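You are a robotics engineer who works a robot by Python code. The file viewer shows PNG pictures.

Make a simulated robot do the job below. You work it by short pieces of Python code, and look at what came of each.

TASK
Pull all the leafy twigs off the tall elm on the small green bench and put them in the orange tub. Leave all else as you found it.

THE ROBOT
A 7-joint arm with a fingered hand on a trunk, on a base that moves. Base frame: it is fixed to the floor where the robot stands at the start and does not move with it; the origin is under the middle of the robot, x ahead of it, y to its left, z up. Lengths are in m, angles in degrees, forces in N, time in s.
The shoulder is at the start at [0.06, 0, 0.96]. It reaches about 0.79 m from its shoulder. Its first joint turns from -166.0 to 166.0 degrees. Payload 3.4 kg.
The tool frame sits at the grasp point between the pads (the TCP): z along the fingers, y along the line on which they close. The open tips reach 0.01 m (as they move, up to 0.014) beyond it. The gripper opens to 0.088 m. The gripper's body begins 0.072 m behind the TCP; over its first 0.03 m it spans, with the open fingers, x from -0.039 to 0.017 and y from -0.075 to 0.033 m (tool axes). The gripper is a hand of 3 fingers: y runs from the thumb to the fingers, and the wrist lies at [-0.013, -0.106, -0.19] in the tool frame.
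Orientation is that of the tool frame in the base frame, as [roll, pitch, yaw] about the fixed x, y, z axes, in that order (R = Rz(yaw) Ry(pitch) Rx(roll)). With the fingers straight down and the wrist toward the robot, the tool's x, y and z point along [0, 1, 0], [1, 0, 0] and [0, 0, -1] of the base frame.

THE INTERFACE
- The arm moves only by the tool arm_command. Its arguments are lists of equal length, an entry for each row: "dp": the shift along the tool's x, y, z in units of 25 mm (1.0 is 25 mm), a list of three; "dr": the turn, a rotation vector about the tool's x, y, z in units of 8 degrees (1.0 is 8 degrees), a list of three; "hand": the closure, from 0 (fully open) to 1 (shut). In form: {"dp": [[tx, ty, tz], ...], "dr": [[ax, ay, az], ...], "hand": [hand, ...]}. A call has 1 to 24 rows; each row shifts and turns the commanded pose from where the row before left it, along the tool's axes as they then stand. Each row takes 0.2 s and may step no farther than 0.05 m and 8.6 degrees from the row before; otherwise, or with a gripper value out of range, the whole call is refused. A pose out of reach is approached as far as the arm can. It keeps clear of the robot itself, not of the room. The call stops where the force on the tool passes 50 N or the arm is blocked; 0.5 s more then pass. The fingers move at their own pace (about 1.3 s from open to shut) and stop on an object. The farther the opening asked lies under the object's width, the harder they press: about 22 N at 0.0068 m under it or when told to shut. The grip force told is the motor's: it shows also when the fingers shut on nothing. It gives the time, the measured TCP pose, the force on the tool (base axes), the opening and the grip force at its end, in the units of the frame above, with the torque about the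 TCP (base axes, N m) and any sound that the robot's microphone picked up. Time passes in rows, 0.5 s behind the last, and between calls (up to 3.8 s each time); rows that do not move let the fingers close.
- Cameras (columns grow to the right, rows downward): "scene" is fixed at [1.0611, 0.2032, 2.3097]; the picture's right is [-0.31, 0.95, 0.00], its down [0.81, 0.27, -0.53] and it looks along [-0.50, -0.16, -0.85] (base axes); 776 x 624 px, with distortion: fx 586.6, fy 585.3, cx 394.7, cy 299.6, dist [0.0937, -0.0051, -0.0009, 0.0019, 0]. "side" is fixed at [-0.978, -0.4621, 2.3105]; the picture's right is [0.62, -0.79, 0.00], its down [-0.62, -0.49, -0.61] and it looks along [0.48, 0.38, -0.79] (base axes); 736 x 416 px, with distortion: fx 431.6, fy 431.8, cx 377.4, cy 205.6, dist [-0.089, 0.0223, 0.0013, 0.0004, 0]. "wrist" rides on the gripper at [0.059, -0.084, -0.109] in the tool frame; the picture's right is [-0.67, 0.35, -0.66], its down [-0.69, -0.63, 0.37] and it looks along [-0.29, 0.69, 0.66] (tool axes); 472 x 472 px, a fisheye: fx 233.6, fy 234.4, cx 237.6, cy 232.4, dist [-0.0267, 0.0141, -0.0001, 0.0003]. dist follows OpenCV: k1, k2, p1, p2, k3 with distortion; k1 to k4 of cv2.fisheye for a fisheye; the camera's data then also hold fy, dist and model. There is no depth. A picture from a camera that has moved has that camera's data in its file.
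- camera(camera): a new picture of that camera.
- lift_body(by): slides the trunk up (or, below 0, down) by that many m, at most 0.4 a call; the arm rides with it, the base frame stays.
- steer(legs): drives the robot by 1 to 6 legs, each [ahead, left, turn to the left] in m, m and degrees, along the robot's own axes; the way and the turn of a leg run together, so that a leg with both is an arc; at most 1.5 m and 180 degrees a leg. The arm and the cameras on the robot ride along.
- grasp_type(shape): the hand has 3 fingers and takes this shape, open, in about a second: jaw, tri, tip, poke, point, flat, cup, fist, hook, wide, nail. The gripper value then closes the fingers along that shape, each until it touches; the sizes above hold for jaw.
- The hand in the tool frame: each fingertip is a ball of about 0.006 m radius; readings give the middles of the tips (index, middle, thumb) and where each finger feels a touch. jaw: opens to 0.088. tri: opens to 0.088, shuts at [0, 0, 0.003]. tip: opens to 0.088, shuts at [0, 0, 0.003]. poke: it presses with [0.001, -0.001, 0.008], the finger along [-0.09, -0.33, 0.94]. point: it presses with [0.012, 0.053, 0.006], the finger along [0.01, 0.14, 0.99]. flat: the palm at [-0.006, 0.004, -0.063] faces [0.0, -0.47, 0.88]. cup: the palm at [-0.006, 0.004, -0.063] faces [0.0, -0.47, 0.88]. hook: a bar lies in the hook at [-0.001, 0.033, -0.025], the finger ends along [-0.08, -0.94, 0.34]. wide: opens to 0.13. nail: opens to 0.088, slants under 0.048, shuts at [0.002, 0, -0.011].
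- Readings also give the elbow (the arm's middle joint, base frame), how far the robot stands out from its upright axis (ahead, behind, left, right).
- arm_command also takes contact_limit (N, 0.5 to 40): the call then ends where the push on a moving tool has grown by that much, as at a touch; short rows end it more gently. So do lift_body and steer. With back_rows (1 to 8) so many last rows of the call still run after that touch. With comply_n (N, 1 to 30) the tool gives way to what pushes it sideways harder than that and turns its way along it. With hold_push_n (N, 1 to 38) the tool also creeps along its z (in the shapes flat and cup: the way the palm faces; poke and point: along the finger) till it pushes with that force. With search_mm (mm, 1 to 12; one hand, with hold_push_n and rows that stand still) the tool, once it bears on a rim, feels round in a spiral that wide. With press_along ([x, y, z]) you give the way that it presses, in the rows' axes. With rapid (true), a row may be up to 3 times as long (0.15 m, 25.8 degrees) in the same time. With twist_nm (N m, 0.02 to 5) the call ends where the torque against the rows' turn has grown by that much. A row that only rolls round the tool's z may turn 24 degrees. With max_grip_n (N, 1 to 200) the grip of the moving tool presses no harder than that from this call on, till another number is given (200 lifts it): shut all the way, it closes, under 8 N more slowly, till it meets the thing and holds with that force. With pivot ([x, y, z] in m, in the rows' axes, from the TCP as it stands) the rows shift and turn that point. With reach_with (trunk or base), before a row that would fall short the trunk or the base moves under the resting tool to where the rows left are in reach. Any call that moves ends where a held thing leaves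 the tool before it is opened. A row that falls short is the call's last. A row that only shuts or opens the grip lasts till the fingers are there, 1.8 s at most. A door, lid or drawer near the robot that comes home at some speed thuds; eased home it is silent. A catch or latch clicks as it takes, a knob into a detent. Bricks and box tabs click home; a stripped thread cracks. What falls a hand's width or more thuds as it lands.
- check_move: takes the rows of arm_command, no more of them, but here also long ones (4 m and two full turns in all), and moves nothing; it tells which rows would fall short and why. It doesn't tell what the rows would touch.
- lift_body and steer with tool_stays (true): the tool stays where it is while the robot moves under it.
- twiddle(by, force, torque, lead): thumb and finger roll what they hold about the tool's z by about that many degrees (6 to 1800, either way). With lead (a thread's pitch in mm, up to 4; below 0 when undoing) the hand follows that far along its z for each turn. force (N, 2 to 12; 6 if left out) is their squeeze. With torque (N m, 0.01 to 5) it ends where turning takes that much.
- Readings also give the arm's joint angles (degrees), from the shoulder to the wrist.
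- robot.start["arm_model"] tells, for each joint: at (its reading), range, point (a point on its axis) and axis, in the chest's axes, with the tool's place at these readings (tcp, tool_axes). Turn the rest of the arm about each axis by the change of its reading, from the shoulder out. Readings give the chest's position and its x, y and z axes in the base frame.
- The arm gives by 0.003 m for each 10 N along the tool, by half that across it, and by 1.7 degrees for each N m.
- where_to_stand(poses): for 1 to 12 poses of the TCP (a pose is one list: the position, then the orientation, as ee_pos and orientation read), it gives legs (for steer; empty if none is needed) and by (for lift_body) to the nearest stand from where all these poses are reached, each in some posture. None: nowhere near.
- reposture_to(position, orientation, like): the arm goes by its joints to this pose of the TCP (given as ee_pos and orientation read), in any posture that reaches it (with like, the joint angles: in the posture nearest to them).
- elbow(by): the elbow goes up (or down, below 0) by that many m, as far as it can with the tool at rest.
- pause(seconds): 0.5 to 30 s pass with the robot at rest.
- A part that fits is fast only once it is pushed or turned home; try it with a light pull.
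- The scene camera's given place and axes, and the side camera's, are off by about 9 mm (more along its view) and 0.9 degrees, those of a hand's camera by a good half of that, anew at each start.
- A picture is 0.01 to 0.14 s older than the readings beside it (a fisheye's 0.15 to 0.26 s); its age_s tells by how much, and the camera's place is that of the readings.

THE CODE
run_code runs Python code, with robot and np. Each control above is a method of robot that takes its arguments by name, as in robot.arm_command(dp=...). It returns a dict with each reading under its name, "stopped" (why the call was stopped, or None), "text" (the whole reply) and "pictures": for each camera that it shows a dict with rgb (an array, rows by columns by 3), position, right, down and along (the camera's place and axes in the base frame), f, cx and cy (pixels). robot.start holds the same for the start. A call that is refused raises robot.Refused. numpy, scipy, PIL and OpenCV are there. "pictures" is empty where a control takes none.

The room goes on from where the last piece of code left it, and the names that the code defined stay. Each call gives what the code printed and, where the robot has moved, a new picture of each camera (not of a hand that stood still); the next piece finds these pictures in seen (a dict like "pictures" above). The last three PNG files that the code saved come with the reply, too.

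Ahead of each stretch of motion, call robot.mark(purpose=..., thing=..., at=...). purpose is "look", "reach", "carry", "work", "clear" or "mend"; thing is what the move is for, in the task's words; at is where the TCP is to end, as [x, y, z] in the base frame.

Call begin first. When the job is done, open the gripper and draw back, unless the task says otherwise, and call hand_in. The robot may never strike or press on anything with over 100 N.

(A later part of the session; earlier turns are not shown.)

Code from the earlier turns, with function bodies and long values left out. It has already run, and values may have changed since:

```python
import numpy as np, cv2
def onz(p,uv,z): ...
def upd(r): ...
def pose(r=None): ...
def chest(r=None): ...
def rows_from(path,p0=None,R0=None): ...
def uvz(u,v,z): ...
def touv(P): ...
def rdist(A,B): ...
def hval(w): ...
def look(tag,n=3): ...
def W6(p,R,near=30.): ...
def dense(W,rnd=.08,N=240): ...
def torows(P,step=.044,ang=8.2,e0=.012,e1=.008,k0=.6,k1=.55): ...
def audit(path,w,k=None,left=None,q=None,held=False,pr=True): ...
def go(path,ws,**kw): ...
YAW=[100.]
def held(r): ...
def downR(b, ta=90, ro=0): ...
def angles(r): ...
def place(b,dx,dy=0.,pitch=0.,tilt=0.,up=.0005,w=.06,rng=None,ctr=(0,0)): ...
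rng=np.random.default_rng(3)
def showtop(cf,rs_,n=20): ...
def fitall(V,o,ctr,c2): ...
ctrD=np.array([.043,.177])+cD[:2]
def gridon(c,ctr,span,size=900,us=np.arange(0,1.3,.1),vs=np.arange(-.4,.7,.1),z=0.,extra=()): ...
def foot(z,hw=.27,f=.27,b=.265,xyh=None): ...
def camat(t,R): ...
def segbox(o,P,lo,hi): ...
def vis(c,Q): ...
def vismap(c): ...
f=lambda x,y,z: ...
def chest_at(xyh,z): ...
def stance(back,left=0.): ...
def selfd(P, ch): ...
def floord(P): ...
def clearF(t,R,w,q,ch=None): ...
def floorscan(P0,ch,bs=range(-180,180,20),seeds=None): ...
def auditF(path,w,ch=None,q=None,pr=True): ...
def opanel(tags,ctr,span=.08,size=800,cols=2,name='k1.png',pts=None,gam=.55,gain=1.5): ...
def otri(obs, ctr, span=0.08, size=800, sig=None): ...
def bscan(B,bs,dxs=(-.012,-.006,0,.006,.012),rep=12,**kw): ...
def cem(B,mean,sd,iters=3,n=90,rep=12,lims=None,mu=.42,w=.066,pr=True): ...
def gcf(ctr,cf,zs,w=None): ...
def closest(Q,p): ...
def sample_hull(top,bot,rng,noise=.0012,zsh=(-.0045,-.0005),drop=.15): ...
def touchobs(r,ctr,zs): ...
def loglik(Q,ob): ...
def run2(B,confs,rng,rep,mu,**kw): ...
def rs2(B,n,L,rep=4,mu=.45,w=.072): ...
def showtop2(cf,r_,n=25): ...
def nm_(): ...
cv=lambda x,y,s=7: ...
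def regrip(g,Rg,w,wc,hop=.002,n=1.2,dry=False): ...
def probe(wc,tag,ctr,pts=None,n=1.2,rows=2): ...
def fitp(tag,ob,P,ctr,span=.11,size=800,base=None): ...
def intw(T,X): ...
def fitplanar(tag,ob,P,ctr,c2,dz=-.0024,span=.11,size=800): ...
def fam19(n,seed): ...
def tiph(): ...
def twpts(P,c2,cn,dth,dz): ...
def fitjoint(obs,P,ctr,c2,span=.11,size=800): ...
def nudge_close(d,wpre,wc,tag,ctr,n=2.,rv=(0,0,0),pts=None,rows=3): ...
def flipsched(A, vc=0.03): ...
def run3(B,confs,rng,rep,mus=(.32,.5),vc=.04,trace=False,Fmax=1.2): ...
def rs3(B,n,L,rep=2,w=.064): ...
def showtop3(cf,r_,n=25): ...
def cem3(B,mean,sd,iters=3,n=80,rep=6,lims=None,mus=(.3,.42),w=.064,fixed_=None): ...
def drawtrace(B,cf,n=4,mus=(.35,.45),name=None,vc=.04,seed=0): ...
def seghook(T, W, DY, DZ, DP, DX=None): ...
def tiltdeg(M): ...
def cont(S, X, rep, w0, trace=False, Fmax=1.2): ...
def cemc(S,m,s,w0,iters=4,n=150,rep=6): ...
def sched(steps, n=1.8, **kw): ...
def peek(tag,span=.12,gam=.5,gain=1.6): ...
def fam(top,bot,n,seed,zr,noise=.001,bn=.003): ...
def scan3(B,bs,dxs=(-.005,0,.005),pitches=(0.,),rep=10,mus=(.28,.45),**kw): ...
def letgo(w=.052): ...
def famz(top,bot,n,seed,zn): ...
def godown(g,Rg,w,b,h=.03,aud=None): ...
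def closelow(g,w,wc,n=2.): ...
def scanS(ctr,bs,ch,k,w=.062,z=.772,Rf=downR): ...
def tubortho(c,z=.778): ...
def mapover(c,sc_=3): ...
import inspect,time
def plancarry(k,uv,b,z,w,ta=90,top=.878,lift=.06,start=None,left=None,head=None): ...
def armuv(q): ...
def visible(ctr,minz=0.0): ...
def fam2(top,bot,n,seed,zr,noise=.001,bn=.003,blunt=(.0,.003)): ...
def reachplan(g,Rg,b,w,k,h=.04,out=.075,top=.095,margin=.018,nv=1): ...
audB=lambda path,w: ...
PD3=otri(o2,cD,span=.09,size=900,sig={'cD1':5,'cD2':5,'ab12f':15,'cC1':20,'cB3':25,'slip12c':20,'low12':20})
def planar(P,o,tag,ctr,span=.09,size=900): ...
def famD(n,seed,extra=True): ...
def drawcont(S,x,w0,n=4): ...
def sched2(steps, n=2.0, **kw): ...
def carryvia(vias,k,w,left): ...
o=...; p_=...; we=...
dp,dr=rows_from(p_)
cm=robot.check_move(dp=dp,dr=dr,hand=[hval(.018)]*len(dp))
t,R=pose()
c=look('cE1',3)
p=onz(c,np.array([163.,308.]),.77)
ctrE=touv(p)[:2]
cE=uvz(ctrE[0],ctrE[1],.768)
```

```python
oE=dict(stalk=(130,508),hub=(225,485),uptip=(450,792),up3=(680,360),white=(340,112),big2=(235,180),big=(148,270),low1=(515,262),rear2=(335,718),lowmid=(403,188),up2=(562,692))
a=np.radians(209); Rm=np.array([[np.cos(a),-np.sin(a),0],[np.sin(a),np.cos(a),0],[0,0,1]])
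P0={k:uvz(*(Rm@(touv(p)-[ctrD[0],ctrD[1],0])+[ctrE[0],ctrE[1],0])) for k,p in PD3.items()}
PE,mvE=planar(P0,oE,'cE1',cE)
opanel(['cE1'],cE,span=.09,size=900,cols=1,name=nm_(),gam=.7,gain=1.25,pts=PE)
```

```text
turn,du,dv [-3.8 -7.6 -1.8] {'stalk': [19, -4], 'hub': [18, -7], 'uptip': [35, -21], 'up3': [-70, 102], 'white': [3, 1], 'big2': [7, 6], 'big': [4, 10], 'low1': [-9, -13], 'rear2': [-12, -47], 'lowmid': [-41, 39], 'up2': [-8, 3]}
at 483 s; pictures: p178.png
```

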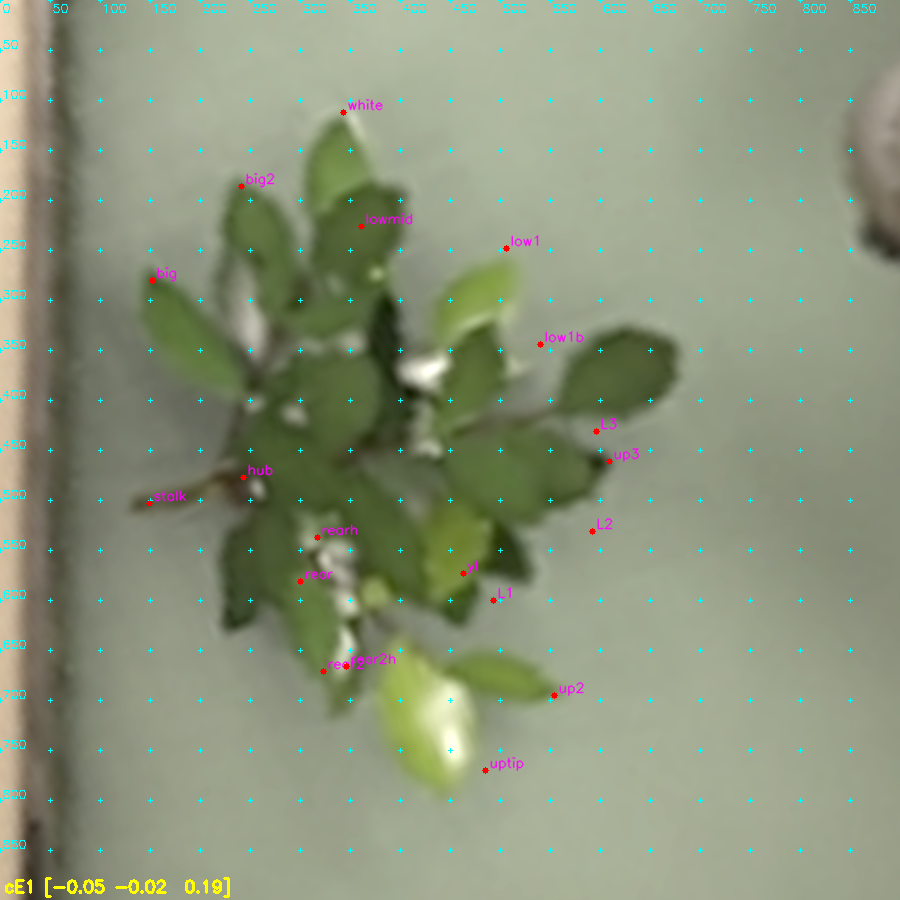

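```python
ctrE=ctrE+np.array([-.0035,-.0005]); cE=uvz(ctrE[0],ctrE[1],.768); print(ctrE)
gE,RE=gcf(ctrE,dict(b=97,dx=0,up=.001,w=.074),.761)
t,R=pose(); wg=W6(gE,RE,32.9-97)
path=torows(dense([W6(t,R,YAW[0]),wg+np.r_[0,0,.045,0,0,0]]),step=.02,e0=.008,e1=.004,ang=6); path+= [path[-1]]
ws=list(np.minimum(.074,.035+.012*np.arange(len(path)))); o=audit(path,ws,6,left=[16]); print(ws)
if o[0].min()>.008:
    robot.mark(purpose='mend',thing='fallen leafy twig',at=gE.tolist())
    r=go(path,ws,max_grip_n=20); YAW[0]=wg[3]
    c=look('cE2',3)
    opanel(['cE1','cE2'],cE,span=.09,size=900,cols=2,name=nm_(),gam=.7,gain=1.25)
```

```text
[0.0342 0.2815]
rows 6 clear wood/leaf/room [0.072 0.081 0.025] at [0 0 4] ikerr 0.0002 jump 3 margin 33 [-42.  72. -78.  62.  32.  82.  83.]
[np.float64(0.035), np.float64(0.047), np.float64(0.059000000000000004), np.float64(0.07100000000000001), np.float64(0.074), np.float64(0.074)]
go: t 485.4 None err mm [ 1.3 -2.1 -1. ] deg 0.2 w 0.0757 grip 0.1 q [-42.  72. -77.  61.  31.  82.  84.] [] {}
at 485 s; pictures: scene, wrist, side, p179.png
```

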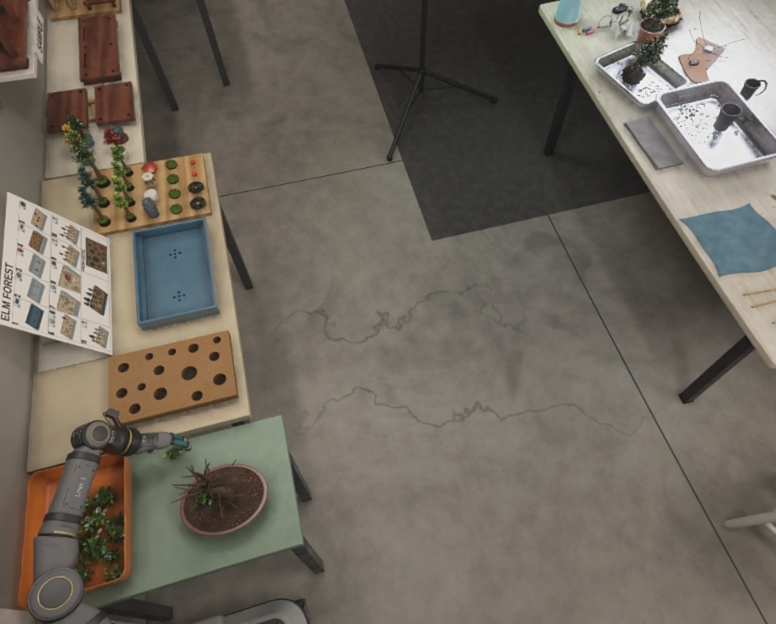

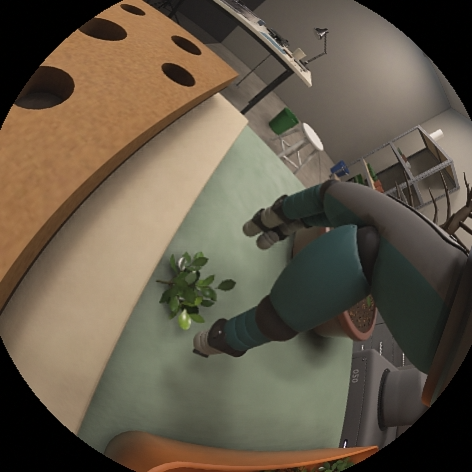

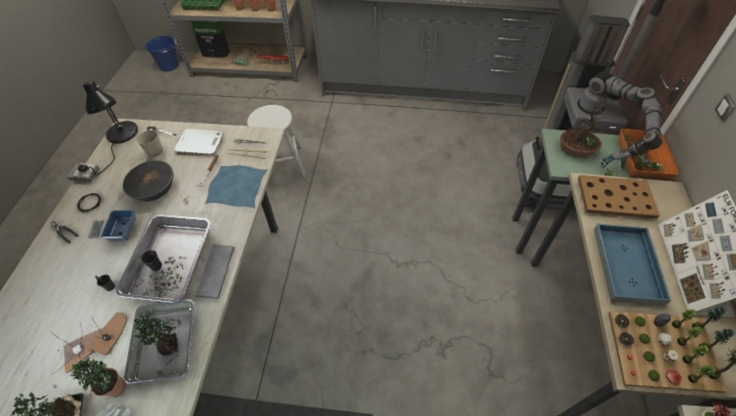

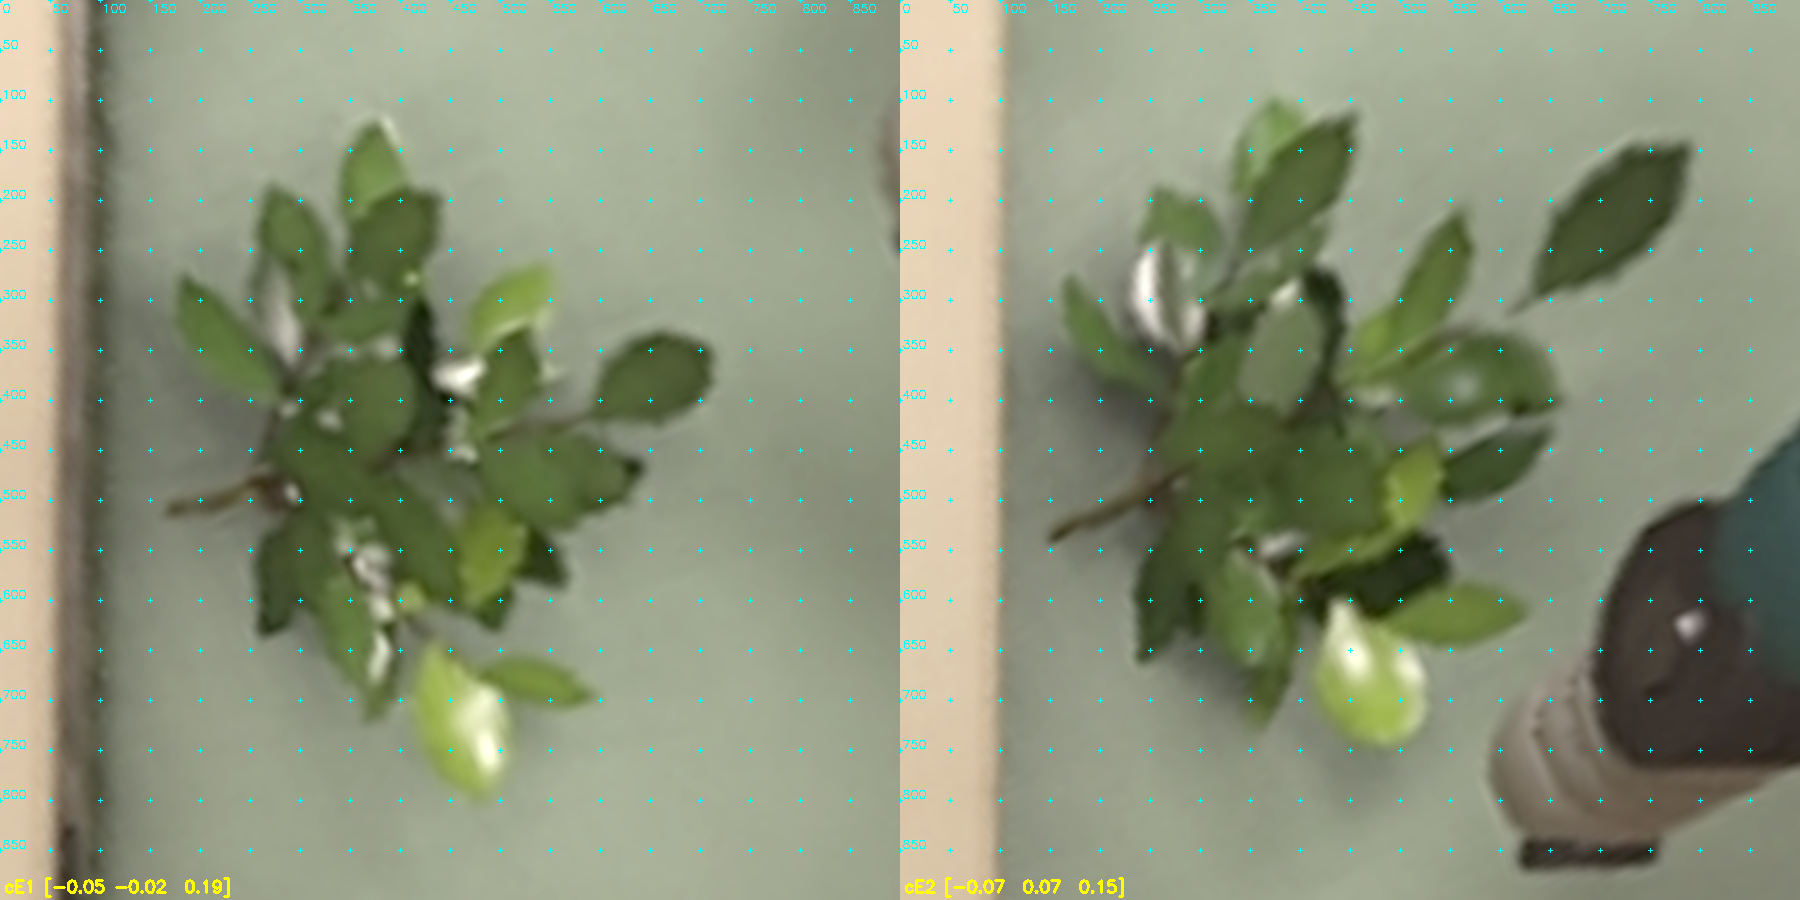

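```python
obsE={'cE1':dict(stalk=(167,512),hub=(260,490),uptip=(483,797),up2=(597,697),up4=(712,352),white=(375,118),wh2=(438,195),big2=(270,185),big=(183,275),m1=(525,330),up3=(642,465),L2=(565,585),rear2=(370,722),rear=(262,635),bl=(590,500,15),yl=(505,505,12),low1=(552,268)),
'cE2':dict(stalk=(150,540),hub=(250,490),uptip=(495,742),up2=(628,607),up4=(790,142),white=(375,98),wh2=(457,113),big2=(255,188),big=(168,275),m1=(565,210),up3=(655,430),L2=(550,565),rear2=(360,730),rear=(240,662),bl=(660,390,15),yl=(535,435,12),low1=(545,275,25))}
PE=otri(obsE,cE,span=.09,size=900)
print({k:((touv(p)-[ctrD[0],ctrD[1],.761])*1000).round(0).tolist() for k,p in PD3.items()})
```

```text
L2 [ 9.8 12.8  9.3] {'cE1': [-6, -2], 'cE2': [6, 2]}
big [-27.3 -17.7   6.2] {'cE1': [-3, -1], 'cE2': [3, 1]}
big2 [-18.4 -26.8   5.7] {'cE1': [-2, -1], 'cE2': [2, 1]}
bl [ 9.4  3.  25.3] {'cE1': [16, 4], 'cE2': [-15, -4]}
hub [-19.3   3.9   6.3] {'cE1': [-1, 0], 'cE2': [1, 0]}
low1 [ 10.3 -18.3   5.5] {'cE1': [0, 0], 'cE2': [-4, -2]}
m1 [  2.3 -12.7  25.1] {'cE1': [2, 1], 'cE2': [-2, -1]}
rear [-18.5  19.5   0.9] {'cE1': [-2, -1], 'cE2': [2, 1]}
rear2 [-7.9 27.6  4.9] {'cE1': [1, 0], 'cE2': [-1, 0]}
stalk [-28.1   6.8   1.1] {'cE1': [0, 0], 'cE2': [0, 0]}
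up2 [ 9.7 21.2 22. ] {'cE1': [1, 0], 'cE2': [-1, 0]}
up3 [17.2  0.8 12.9] {'cE1': [3, 1], 'cE2': [-3, -1]}
up4 [ 14.9 -11.3  36.1] {'cE1': [-1, 0], 'cE2': [1, 0]}
uptip [ 0.5 31.9 16.4] {'cE1': [-1, 0], 'cE2': [1, 0]}
wh2 [ -4.4 -25.2  19.2] {'cE1': [0, 0], 'cE2': [0, 0]}
white [ -8.3 -33.1   9.8] {'cE1': [1, 0], 'cE2': [-1, 0]}
yl [ 2.5  4.  18.8] {'cE1': [5, 2], 'cE2': [-5, -2]}
{'cE1': [4.0, 2.0], 'cE2': [-4.0, -2.0]}
{'L1': [-19.0, -10.0, 3.0], 'L2': [-24.0, 0.0, 8.0], 'L3': [-19.0, 9.0, 10.0], 'big': [26.0, 4.0, 5.0], 'big2': [22.0, 17.0, 5.0], 'hub': [10.0, -10.0, 6.0], 'low1': [-6.0, 23.0, 1.0], 'low1b': [-11.0, 15.0, 9.0], 'lowmid': [9.0, 18.0, 3.0], 'rear': [1.0, -16.0, 10.0], 'rear2': [-6.0, -24.0, 7.0], 'rear2h': [-6.0, -22.0, 12.0], 'rearh': [2.0, -12.0, 14.0], 'stalk': [17.0, -16.0, 2.0], 'up2': [-23.0, -15.0, 19.0], 'up3': [-17.0, 7.0, 23.0], 'uptip': [-20.0, -24.0, 18.0], 'white': [17.0, 27.0, 9.0], 'yl': [-11.0, -9.0, 18.0]}
at 485 s; pictures: none, as the robot has not moved
```

```python
rel=lambda p:touv(p)-[ctrE[0],ctrE[1],.761]
com=['stalk','hub','white','big2','big','uptip','up2','low1']; A=np.array([touv(PD3[k])[:2] for k in com]); Bq=np.array([rel(PE[k])[:2] for k in com]); Ac,Bc=A.mean(0),Bq.mean(0)
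Hh=(A-Ac).T@(Bq-Bc); ang=np.arctan2(Hh[0,1]-Hh[1,0],Hh[0,0]+Hh[1,1]); R2=np.array([[np.cos(ang),-np.sin(ang)],[np.sin(ang),np.cos(ang)]]); print(np.degrees(ang),(((A-Ac)@R2.T+Bc-Bq)*1000).round(1))
o2n=lambda p:np.r_[(np.array(p[:2])-Ac)@R2.T+Bc,p[2]-.761]
ex={k:o2n(touv(PD3[k])) for k in ('L1','L2','L3','low1','lowmid','low1b')}; print({k:(v*1000).round(1).tolist() for k,v in ex.items()})
topE=np.array([rel(p) for p in PE.values()]+list(ex.values()))
botE=np.array([[-.012,.004,0],[0,-.012,0],[.002,.008,0]])
BE=fam2(topE,botE,16,11,(-.001,.0015),noise=.001,blunt=(.001,.003))
bs=list(range(0,360,15)); dxs=(-.012,-.008,-.004,0,.004,.008,.012)
A1=scan3(BE,bs,dxs=dxs,pitches=(0.,),rep=8,up=.0012,dz=0.,w=.08,mus=(.38,.55))
for b,a1 in zip(bs,A1): print(b,'old',round(b-np.degrees(ang))%360,a1.round(1))
scanS(ctrE,[60,70,80,110,120,130],chest(),6,w=.074)
```

```text
-153.22197152801064 [[ 0.3 -0.6]
 [ 0.5 -0.6]
 [ 0.   0.2]
 [ 0.5  0.8]
 [ 0.   0.9]
 [ 0.9 -1.9]
 [-1.6  1.8]
 [-0.6 -0.7]]
{'L1': [7.0, 16.9, 2.6], 'L2': [15.7, 9.4, 7.7], 'L3': [15.5, -0.8, 10.2], 'low1': [9.7, -19.0, 1.2], 'lowmid': [-5.5, -21.6, 2.8], 'low1b': [10.6, -9.5, 9.2]}
0 old 153 [0.5 0.4 0.6 0.8 0.6 0.2 0. ]
15 old 168 [0.4 0.4 0.4 0.5 0.6 0.6 0. ]
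30 old 183 [0.  0.1 0.4 0.5 0.2 0.1 0. ]
45 old 198 [0.  0.  0.5 0.5 0.2 0.5 0.2]
60 old 213 [0.  0.  0.1 0.2 0.5 0.4 0.6]
75 old 228 [0.  0.  0.  0.  0.  0.1 0.1]
90 old 243 [0.  0.  0.  0.1 0.1 0.4 0. ]
105 old 258 [0.  0.  0.  0.5 0.4 0.  0. ]
120 old 273 [0.  0.  0.2 0.5 0.  0.1 0. ]
135 old 288 [0.  0.  0.  0.1 0.2 0.4 0.2]
150 old 303 [0.  0.1 0.4 0.2 0.2 0.5 0.4]
165 old 318 [0.  0.  0.1 0.4 0.4 0.8 0.8]
180 old 333 [0.  0.  0.2 0.8 0.6 0.9 0.6]
195 old 348 [0.  0.5 0.4 0.5 0.6 0.2 0.1]
210 old 3 [0.  0.2 0.4 0.5 0.4 0.4 0. ]
225 old 18 [0.  0.1 0.1 0.5 0.5 0.  0. ]
240 old 33 [0. 0. 0. 0. 0. 0. 0.]
255 old 48 [0.  0.2 0.4 0.4 0.  0.  0. ]
270 old 63 [0.1 0.1 0.8 0.8 0.1 0.  0. ]
285 old 78 [0.  0.2 0.  0.4 0.2 0.1 0. ]
300 old 93 [0.  0.4 0.1 0.  0.  0.  0. ]
315 old 108 [0.  0.2 0.1 0.  0.1 0.  0. ]
330 old 123 [0.  0.4 0.  0.4 0.2 0.  0. ]
345 old 138 [0.1 0.8 0.5 0.4 0.4 0.  0.1]
  b 60 hand: wood 81 side -4 arm (30, 57, [-25, 39, -23, 90, -30, 43, 89])
  b 70 hand: wood 90 side 3 arm (30, 63, [-25, 42, -23, 84, -27, 51, 95])
  b 80 hand: wood 100 side 11 arm (30, 57, [-35, 51, -41, 77, -7, 58, 91])
  b 110 hand: wood 100 side 12 arm (30, 29, [-20, 61, -26, 52, -11, 86, 116])
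  b 120 hand: wood 94 side 6 arm (30, 19, [-17, 67, -26, 39, -7, 96, 122])
  b 130 hand: wood 89 side 0 arm (30, 3, [-10, 80, -26, 14, -2, 112, 129])
at 485 s; pictures: none, as the robot has not moved
```

```python
def cemd(B,mean,sd,lims,mus,w=.078,iters=4,n=100,rep=8): return cem3(B,mean,sd,iters=iters,n=n,rep=rep,lims=lims,mus=mus,w=w,fixed_=dict(w1=.03,w2=.02,dz=0.))
cfE=cemd(BE,dict(b=105,dx=0.,pitch=2,tilt=0,up=.003),dict(b=12,dx=.005,pitch=7,tilt=7,up=.003),dict(b=(75,122),up=(.001,.025)),(.45,.6),iters=6)
print(cfE,(run3(BE,[cfE]*3,rng,16,(.45,.6))>0).mean())
drawtrace(BE,cfE,n=4,mus=(.45,.6))
```

```text
0 mean 0.12 elite 0.34 {'b': (102.7, 12.8), 'dx': (-0.2, 4.3), 'pitch': (-0.6, 6.7), 'tilt': (1.3, 7.6), 'up': (1.7, 1.9)}
1 mean 0.18 elite 0.43 {'b': (99.7, 12.1), 'dx': (0.2, 3.7), 'pitch': (-2.7, 6.0), 'tilt': (2.6, 7.0), 'up': (2.0, 1.5)}
2 mean 0.19 elite 0.48 {'b': (100.1, 11.3), 'dx': (0.7, 3.2), 'pitch': (-5.5, 5.3), 'tilt': (7.3, 7.3), 'up': (1.8, 1.1)}
3 mean 0.24 elite 0.55 {'b': (91.1, 9.2), 'dx': (1.2, 2.6), 'pitch': (-6.3, 4.5), 'tilt': (9.4, 6.0), 'up': (1.7, 0.9)}
4 mean 0.29 elite 0.66 {'b': (87.2, 8.3), 'dx': (0.6, 2.1), 'pitch': (-7.8, 4.0), 'tilt': (12.2, 5.0), 'up': (1.7, 0.7)}
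5 mean 0.35 elite 0.68 {'b': (85.0, 7.0), 'dx': (0.9, 1.9), 'pitch': (-8.1, 3.0), 'tilt': (14.2, 3.7), 'up': (1.6, 0.6)}
{'dy': 0.0, 'tilt': 14.167444845917634, 'pitch': -8.0956889668851, 'up': 0.0015737644843896875, 'w': 0.078, 'w1': 0.03, 'w2': 0.02, 'dz': 0.0, 'b': 84.98098043577485, 'dx': 0.000941448180079418} 0.5208333333333334
at 485 s; pictures: p180.png
```

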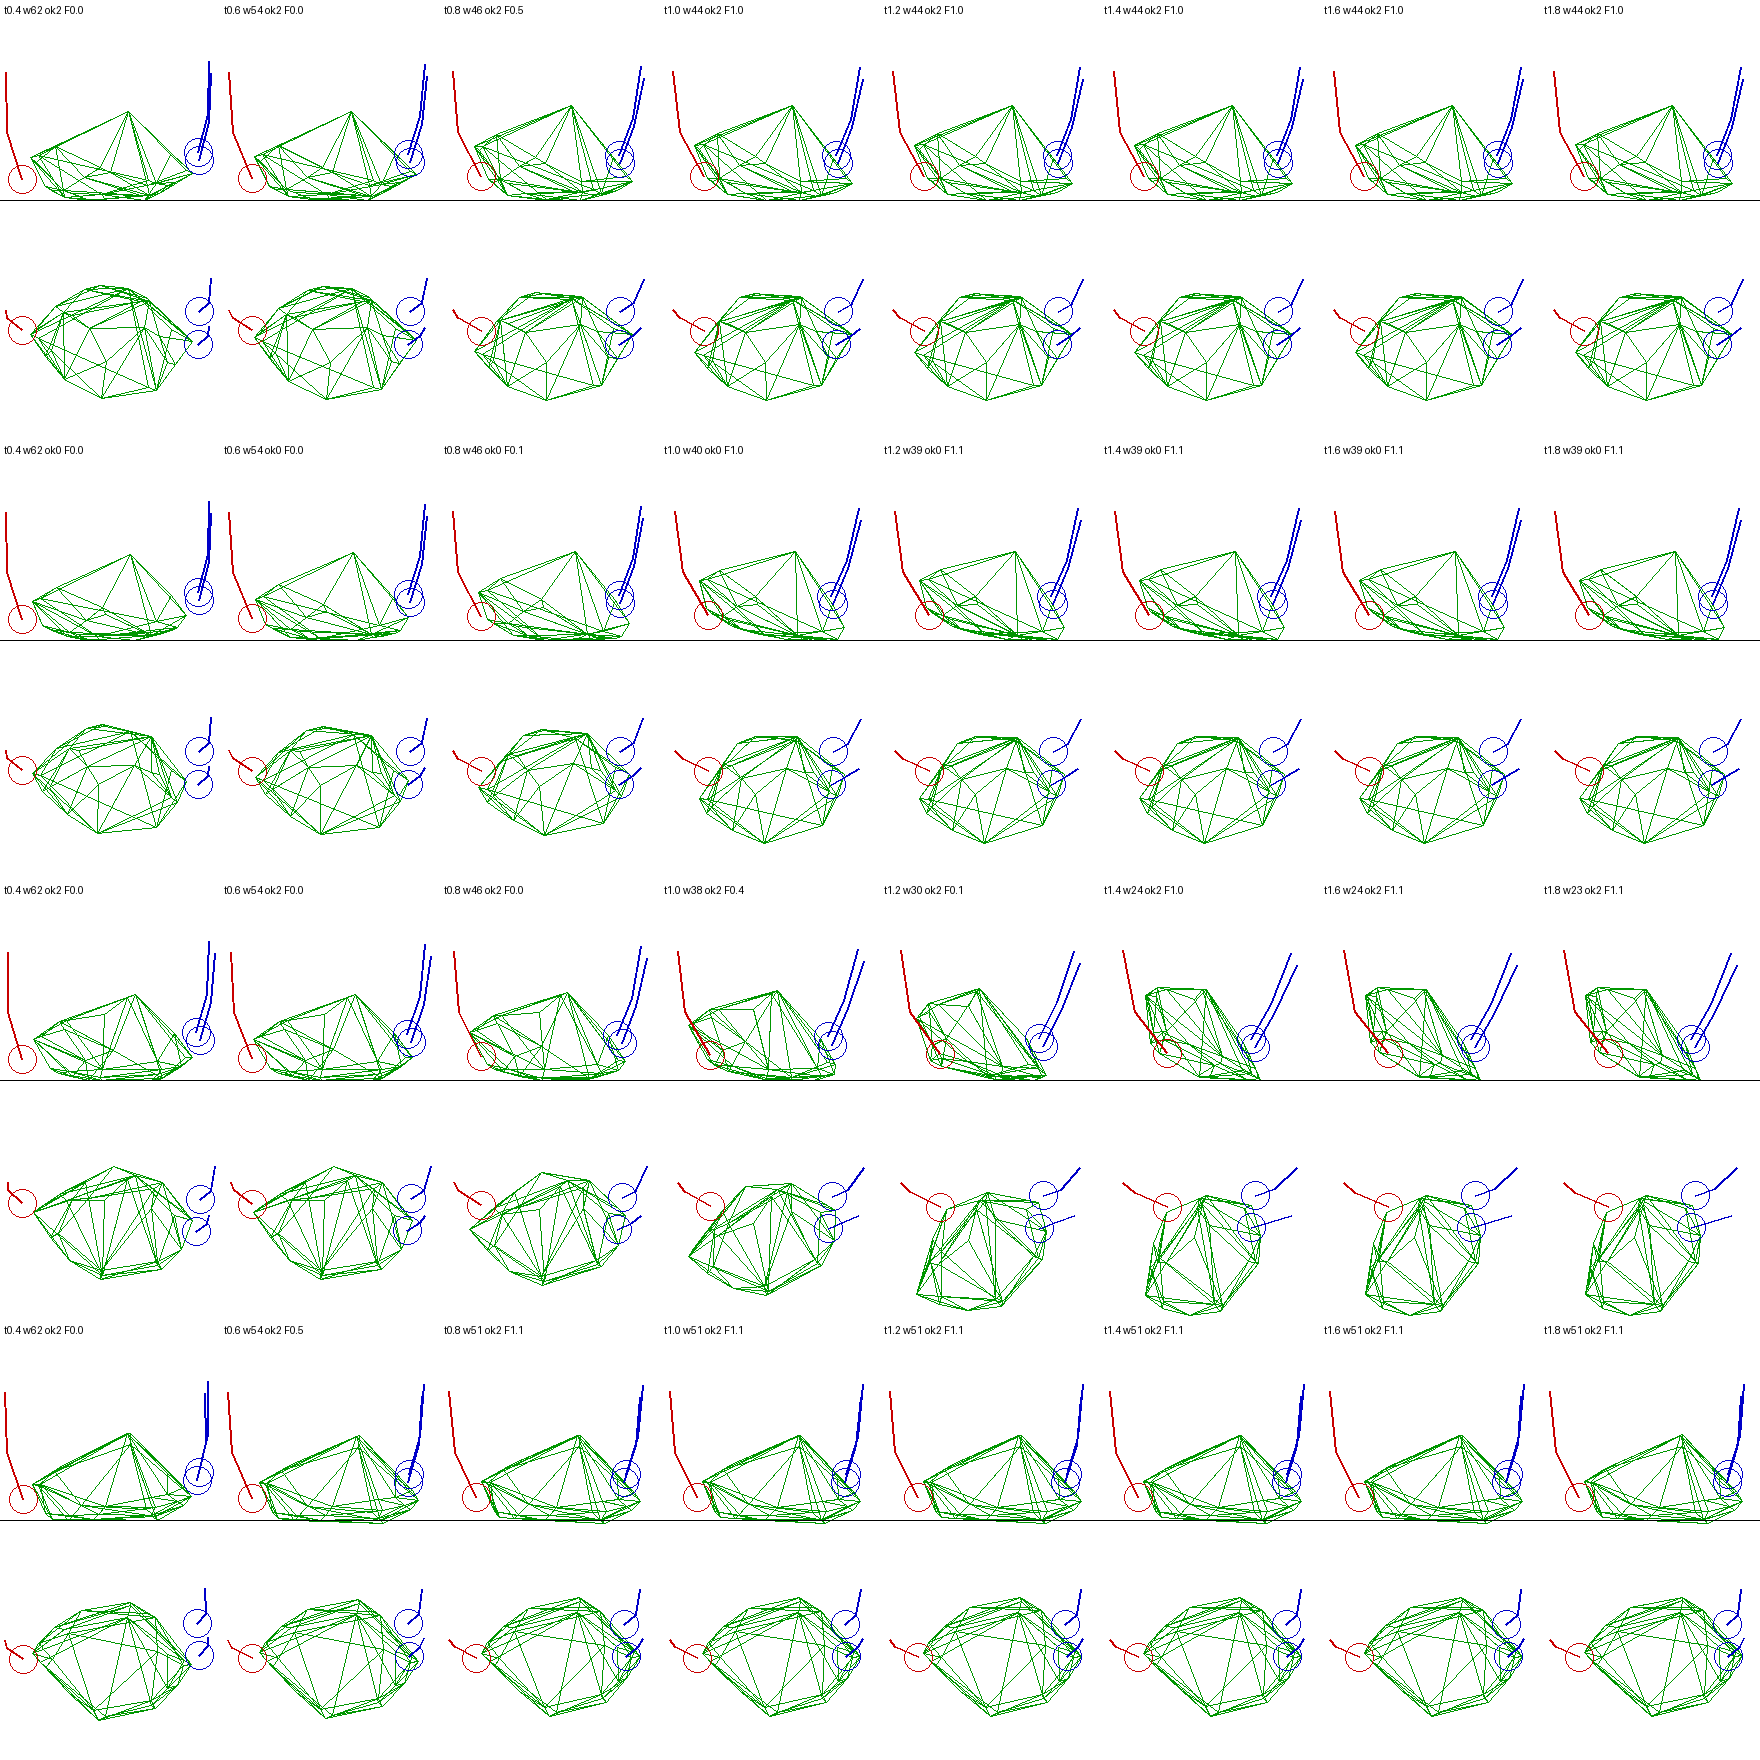

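```python
res={}
for b0 in (5,40):
    cf=cemd(BE,dict(b=b0,dx=0.,pitch=0,tilt=0,up=.001),dict(b=12,dx=.005,pitch=4,tilt=5,up=.001),dict(b=(-25,65),up=(.0006,.025)),(.45,.6),iters=5)
    print(cf,(run3(BE,[cf]*3,rng,16,(.45,.6))>0).mean(),(run3(BE,[cf]*3,rng,16,(.33,.42))>0).mean()); res[b0]=cf
drawtrace(BE,res[5],n=3,mus=(.45,.6)); drawtrace(BE,res[40],n=3,mus=(.45,.6))
```

```text
0 mean 0.56 elite 0.91 {'b': (2.4, 11.9), 'dx': (0.1, 4.4), 'pitch': (-1.6, 3.7), 'tilt': (-0.2, 5.2), 'up': (1.0, 0.8)}
1 mean 0.66 elite 0.94 {'b': (-4.9, 9.3), 'dx': (-0.5, 3.5), 'pitch': (-3.5, 2.7), 'tilt': (0.7, 5.2), 'up': (1.0, 0.6)}
2 mean 0.77 elite 1.00 {'b': (-6.3, 7.1), 'dx': (-1.9, 2.6), 'pitch': (-3.8, 2.7), 'tilt': (-1.2, 5.7), 'up': (1.1, 0.6)}
3 mean 0.82 elite 1.00 {'b': (-7.7, 6.8), 'dx': (-1.6, 2.1), 'pitch': (-4.6, 2.2), 'tilt': (-0.1, 5.4), 'up': (1.1, 0.5)}
4 mean 0.86 elite 1.00 {'b': (-9.7, 6.3), 'dx': (-1.4, 1.7), 'pitch': (-4.8, 2.0), 'tilt': (-3.3, 5.0), 'up': (1.0, 0.4)}
{'dy': 0.0, 'tilt': -3.2579940017772686, 'pitch': -4.846602723536266, 'up': 0.0010040815259739044, 'w': 0.078, 'w1': 0.03, 'w2': 0.02, 'dz': 0.0, 'b': -9.670744159224459, 'dx': -0.0014089262175948918} 0.9583333333333334 0.4791666666666667
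0 mean 0.38 elite 0.71 {'b': (33.0, 12.5), 'dx': (0.7, 3.2), 'pitch': (1.2, 2.9), 'tilt': (-0.8, 4.9), 'up': (1.1, 0.7)}
1 mean 0.47 elite 0.78 {'b': (30.4, 12.7), 'dx': (1.6, 2.9), 'pitch': (0.0, 2.7), 'tilt': (-3.4, 4.7), 'up': (1.0, 0.5)}
2 mean 0.52 elite 0.83 {'b': (26.8, 12.6), 'dx': (1.3, 2.7), 'pitch': (-0.0, 2.5), 'tilt': (-1.8, 4.1), 'up': (1.1, 0.5)}
3 mean 0.56 elite 0.84 {'b': (23.0, 11.4), 'dx': (1.3, 2.7), 'pitch': (-1.0, 2.2), 'tilt': (-2.9, 3.9), 'up': (1.0, 0.4)}
4 mean 0.64 elite 0.89 {'b': (13.9, 9.7), 'dx': (1.3, 2.2), 'pitch': (-2.2, 1.8), 'tilt': (-3.6, 3.3), 'up': (0.9, 0.4)}
{'dy': 0.0, 'tilt': -3.640147927433074, 'pitch': -2.248713479965569, 'up': 0.0009493946695508442, 'w': 0.078, 'w1': 0.03, 'w2': 0.02, 'dz': 0.0, 'b': 13.867828944819754, 'dx': 0.0012641541929556033} 0.8333333333333334 0.2916666666666667
at 485 s; pictures: p181.png, p182.png
```

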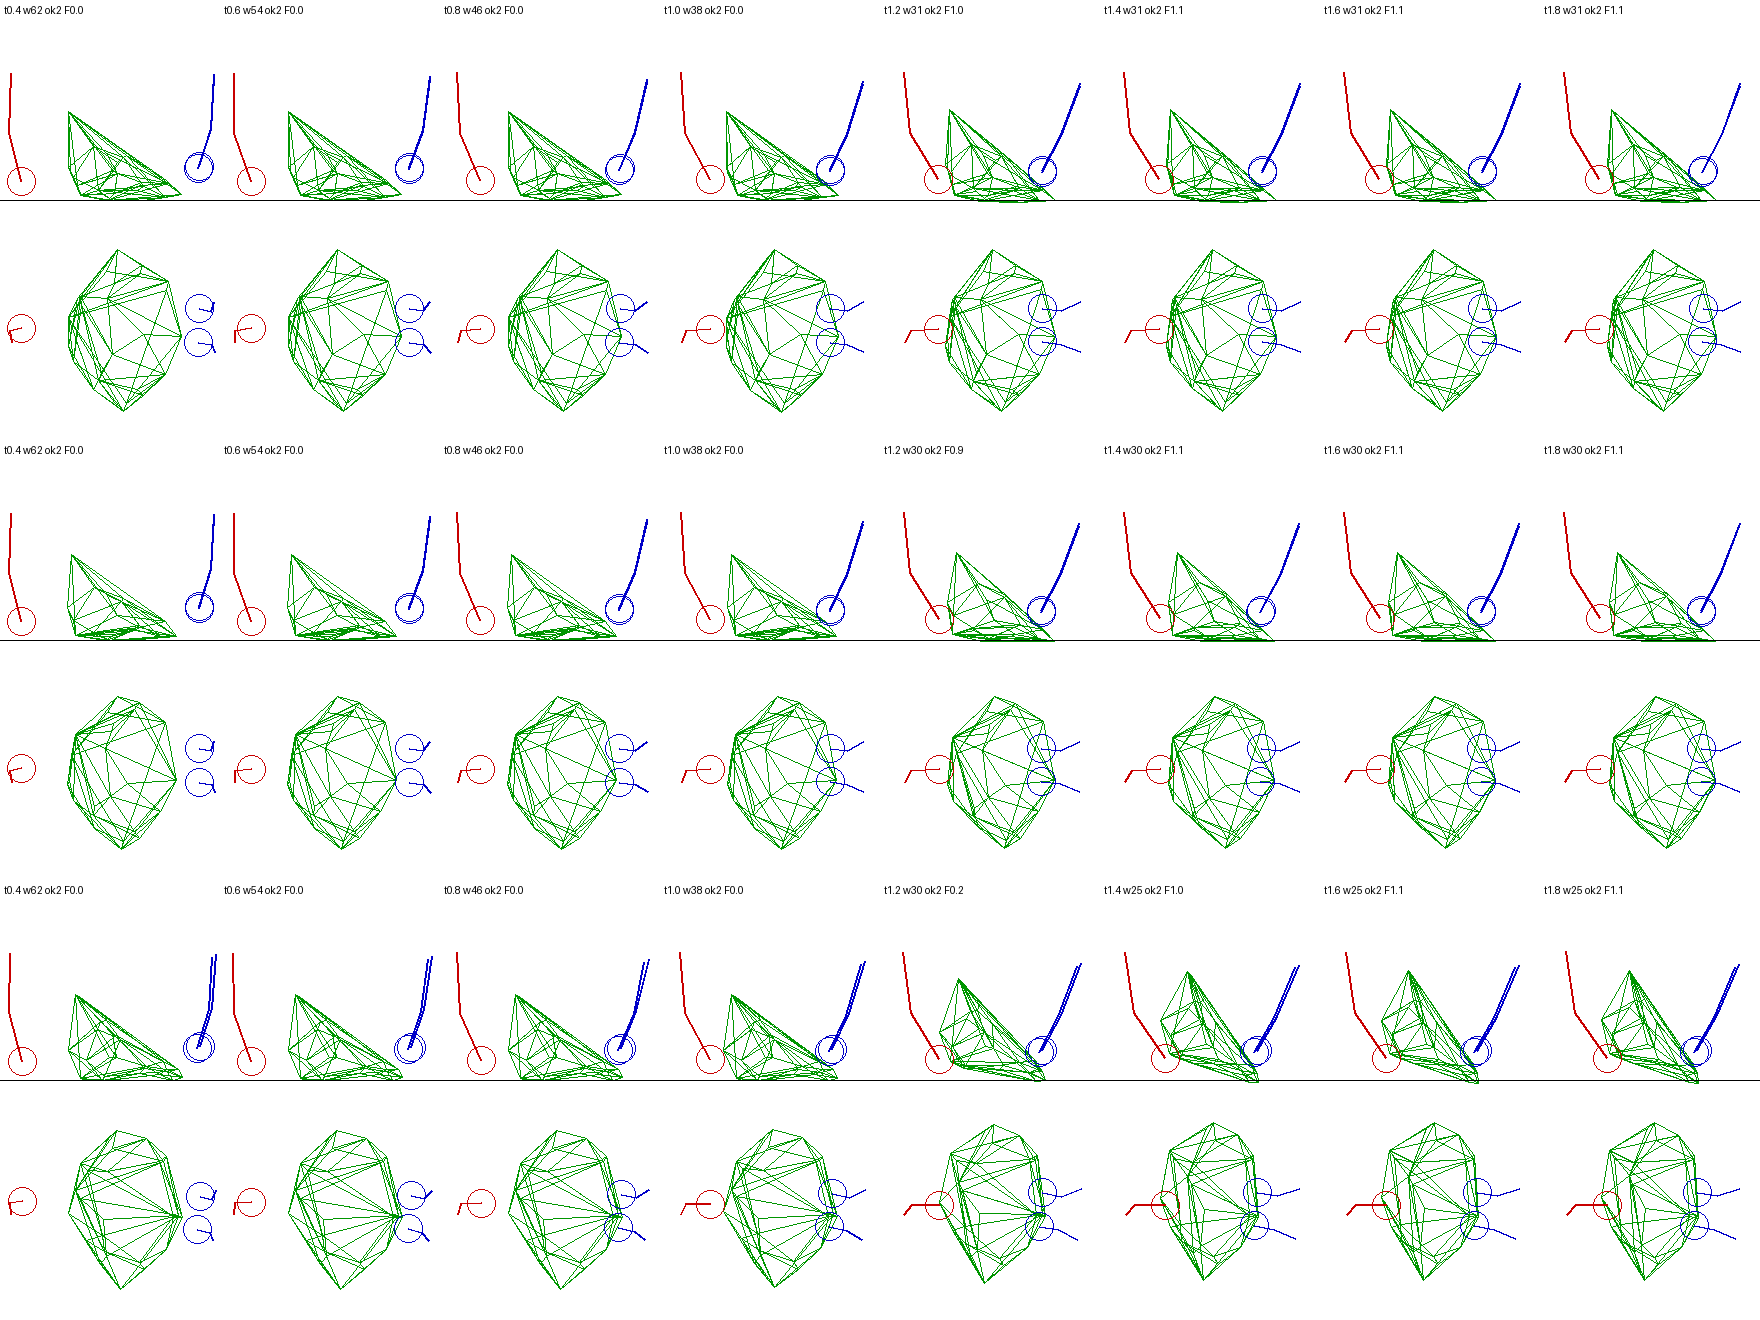

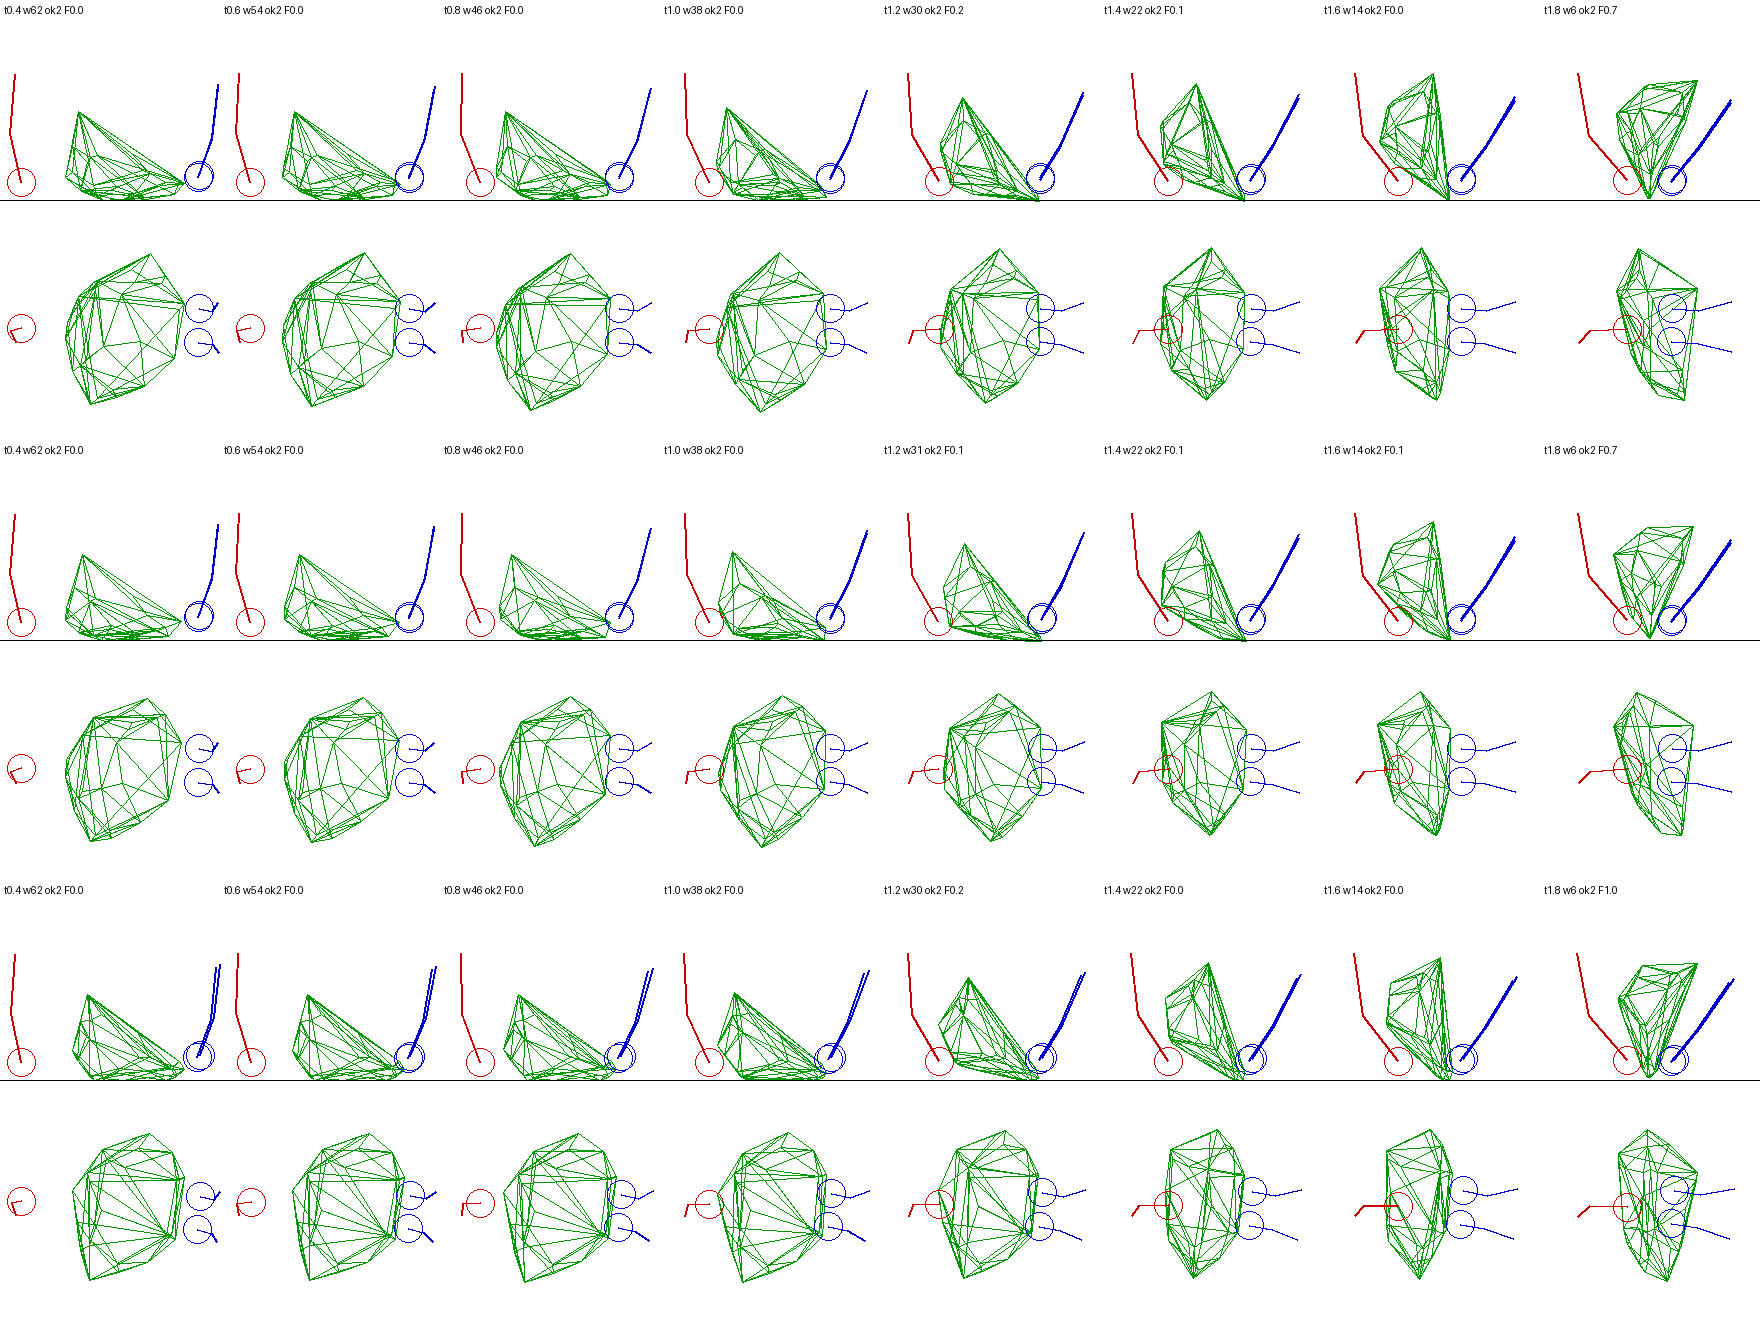

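```python
def run5(B,confs,rep,mus=(.4,.9),mu2=.36,vc=.05,full=False):
    G=[];Rr=[];bi=[];A={k:[] for k in('w','w1','w2','dz','sy','dp')}
    for cf in confs:
        c_={k:v for k,v in cf.items() if k in('b','dx','dy','pitch','tilt','up','w')}
        for j in rng.permutation(max(len(B),rep))[:rep]%len(B):
            g_,R_=place(rng=rng,**{**c_,'up':max(.0003,c_['up']+rng.normal()*.0004)}); G.append(g_);Rr.append(R_);bi.append(j)
            for k in A: A[k].append(cf.get(k,0.))
    A={k:np.array(v) for k,v in A.items()}; A['w2']=np.minimum(A['w2'],A['w1']-.004); n=len(bi); bi=np.array(bi); mu=rng.uniform(*mus,n); T=(A['w'].max()-.004)/vc
    o=simulate4(B,bi,np.array(G),np.array(Rr),A['w'],mu,hook=flipsched(A,vc),tc=T,tl=.45,v=.05,trace=True)
    z=np.zeros((n,2)); o2=simulate4(B,bi,o['g'],o['R'],z[:,0],np.full(n,mu2),hook=seghook(np.array([0,.35]),z,z,z,z),tc=.35,tl=.001,v=.05,init=(o['x'],o['M'],o['s']),trace=True)
    ok=(o2['zmin']>.004)&(o2['fn'].sum(1)>.3)
    return (ok,o,o2,mu) if full else ok.reshape(len(confs),rep)
def cem5(B,mean,sd,iters=4,n=80,rep=8,lims=None,w=.072,fixed_=None,**kw):
    keys=list(mean); m=np.array([mean[k] for k in keys],float); s=np.array([sd[k] for k in keys],float); L=dict(up=(.0008,.025),w1=(.012,.05),w2=(.005,.04),dz=(0,.035)); L.update(lims or {})
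    mk=lambda x:{**dict(dy=0.,tilt=0.,pitch=0.,up=.0008,w=w,w1=.03,w2=.02,dz=0.),**(fixed_ or {}),**dict(zip(keys,map(float,x)))}
    for it in range(iters):
        X=m+rng.normal(size=(n,len(keys)))*s
        for j,k in enumerate(keys):
            if k in L: X[:,j]=np.clip(X[:,j],*L[k])
        y=run5(B,[mk(x) for x in X],rep,**kw).mean(1); el=np.argsort(-y-rng.random(n)*1e-3)[:max(8,n//5)]; m=X[el].mean(0); s=.4*s+.6*X[el].std(0)
        print(it,'mean %.2f elite %.2f'%(y.mean(),y[el].mean()),{k:(round(a*1000,1),round(b*1000,1)) if k in('dx','dy','up','w1','w2','dz','sy') else (round(a,1),round(b,1)) for k,a,b in zip(keys,m.tolist(),s.tolist())})
    return mk(m)
t0=time.time(); bs=list(range(0,360,15)); dxs=(-.008,-.004,0,.004,.008)
base=dict(dy=0.,pitch=0.,tilt=0.,up=.001,w=.076,w1=.026,w2=.016,dz=.01)
Y=run5(BE,[{**base,'b':b,'dx':dx} for b in bs for dx in dxs],10).mean(1).reshape(len(bs),-1)
for b,y in zip(bs,Y): print(b,y.round(1))
print(time.time()-t0)
```

```text
0 [0.1 0.2 0.2 0.2 0.1]
15 [0.  0.2 0.  0.2 0. ]
30 [0.  0.  0.1 0.1 0. ]
45 [0.  0.1 0.1 0.3 0.2]
60 [0.  0.1 0.1 0.  0.2]
75 [0. 0. 0. 0. 0.]
90 [0. 0. 0. 0. 0.]
105 [0.  0.1 0.3 0.  0.1]
120 [0.  0.  0.1 0.1 0. ]
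135 [0.  0.  0.1 0.  0.1]
150 [0.  0.2 0.2 0.1 0. ]
165 [0.  0.1 0.4 0.4 0.3]
180 [0.  0.1 0.1 0.5 0.2]
195 [0.1 0.3 0.2 0.6 0.2]
210 [0.1 0.1 0.5 0.  0. ]
225 [0.  0.  0.4 0.1 0. ]
240 [0.  0.  0.  0.1 0. ]
255 [0.1 0.  0.  0.  0. ]
270 [0.  0.1 0.  0.  0.1]
285 [0.1 0.2 0.2 0.  0. ]
300 [0.3 0.2 0.  0.  0. ]
315 [0.1 0.1 0.  0.  0. ]
330 [0. 0. 0. 0. 0.]
345 [0.1 0.1 0.1 0.  0. ]
20.82144045829773
at 485 s; pictures: none, as the robot has not moved
```

```python
t0=time.time()
cfE=cem5(BE,dict(b=178,dx=.002,dy=.006,pitch=24,tilt=0,up=.002),dict(b=14,dx=.004,dy=.002,pitch=8,tilt=7,up=.002),iters=6,n=90,rep=8,lims=dict(b=(140,205),pitch=(0,42)),w=.056,mus=(.45,.9),mu2=.42)
print(cfE,time.time()-t0)
for m2 in (.36,.42,.5,.6): print(m2,run5(BE,[cfE]*4,16,mus=(.45,.9),mu2=m2).mean())
drawtrace(BE,{**cfE,'w':.066},n=3,mus=(.5,.8))
```

```text
0 mean 0.02 elite 0.08 {'b': (176.5, 11.6), 'dx': (0.2, 3.5), 'dy': (5.4, 1.7), 'pitch': (20.3, 9.0), 'tilt': (0.6, 7.2), 'up': (1.7, 1.6)}
1 mean 0.05 elite 0.22 {'b': (174.1, 11.4), 'dx': (-2.2, 3.4), 'dy': (5.0, 1.8), 'pitch': (10.2, 6.3), 'tilt': (0.8, 6.4), 'up': (1.3, 1.0)}
2 mean 0.13 elite 0.42 {'b': (175.2, 10.0), 'dx': (-0.4, 3.4), 'dy': (5.2, 1.8), 'pitch': (8.1, 5.7), 'tilt': (-0.6, 5.8), 'up': (1.3, 0.7)}
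3 mean 0.18 elite 0.45 {'b': (179.0, 10.0), 'dx': (-0.6, 2.6), 'dy': (4.6, 1.5), 'pitch': (5.9, 4.2), 'tilt': (-2.2, 4.8), 'up': (1.3, 0.6)}
4 mean 0.26 elite 0.53 {'b': (182.7, 9.9), 'dx': (-0.1, 2.4), 'dy': (5.0, 1.3), 'pitch': (4.9, 3.8), 'tilt': (-1.2, 4.1), 'up': (1.1, 0.4)}
5 mean 0.34 elite 0.58 {'b': (192.0, 7.9), 'dx': (0.5, 2.0), 'dy': (5.1, 1.6), 'pitch': (5.4, 2.7), 'tilt': (-1.1, 4.1), 'up': (1.1, 0.4)}
{'dy': 0.0050936036539258565, 'tilt': -1.1205255875247506, 'pitch': 5.419501828753665, 'up': 0.0011178578518349054, 'w': 0.056, 'w1': 0.03, 'w2': 0.02, 'dz': 0.0, 'b': 192.01286789222993, 'dx': 0.000493203908259966} 78.11019802093506
0.36 0.3125
0.42 0.5
0.5 0.640625
0.6 0.8125
at 485 s; pictures: p183.png
```

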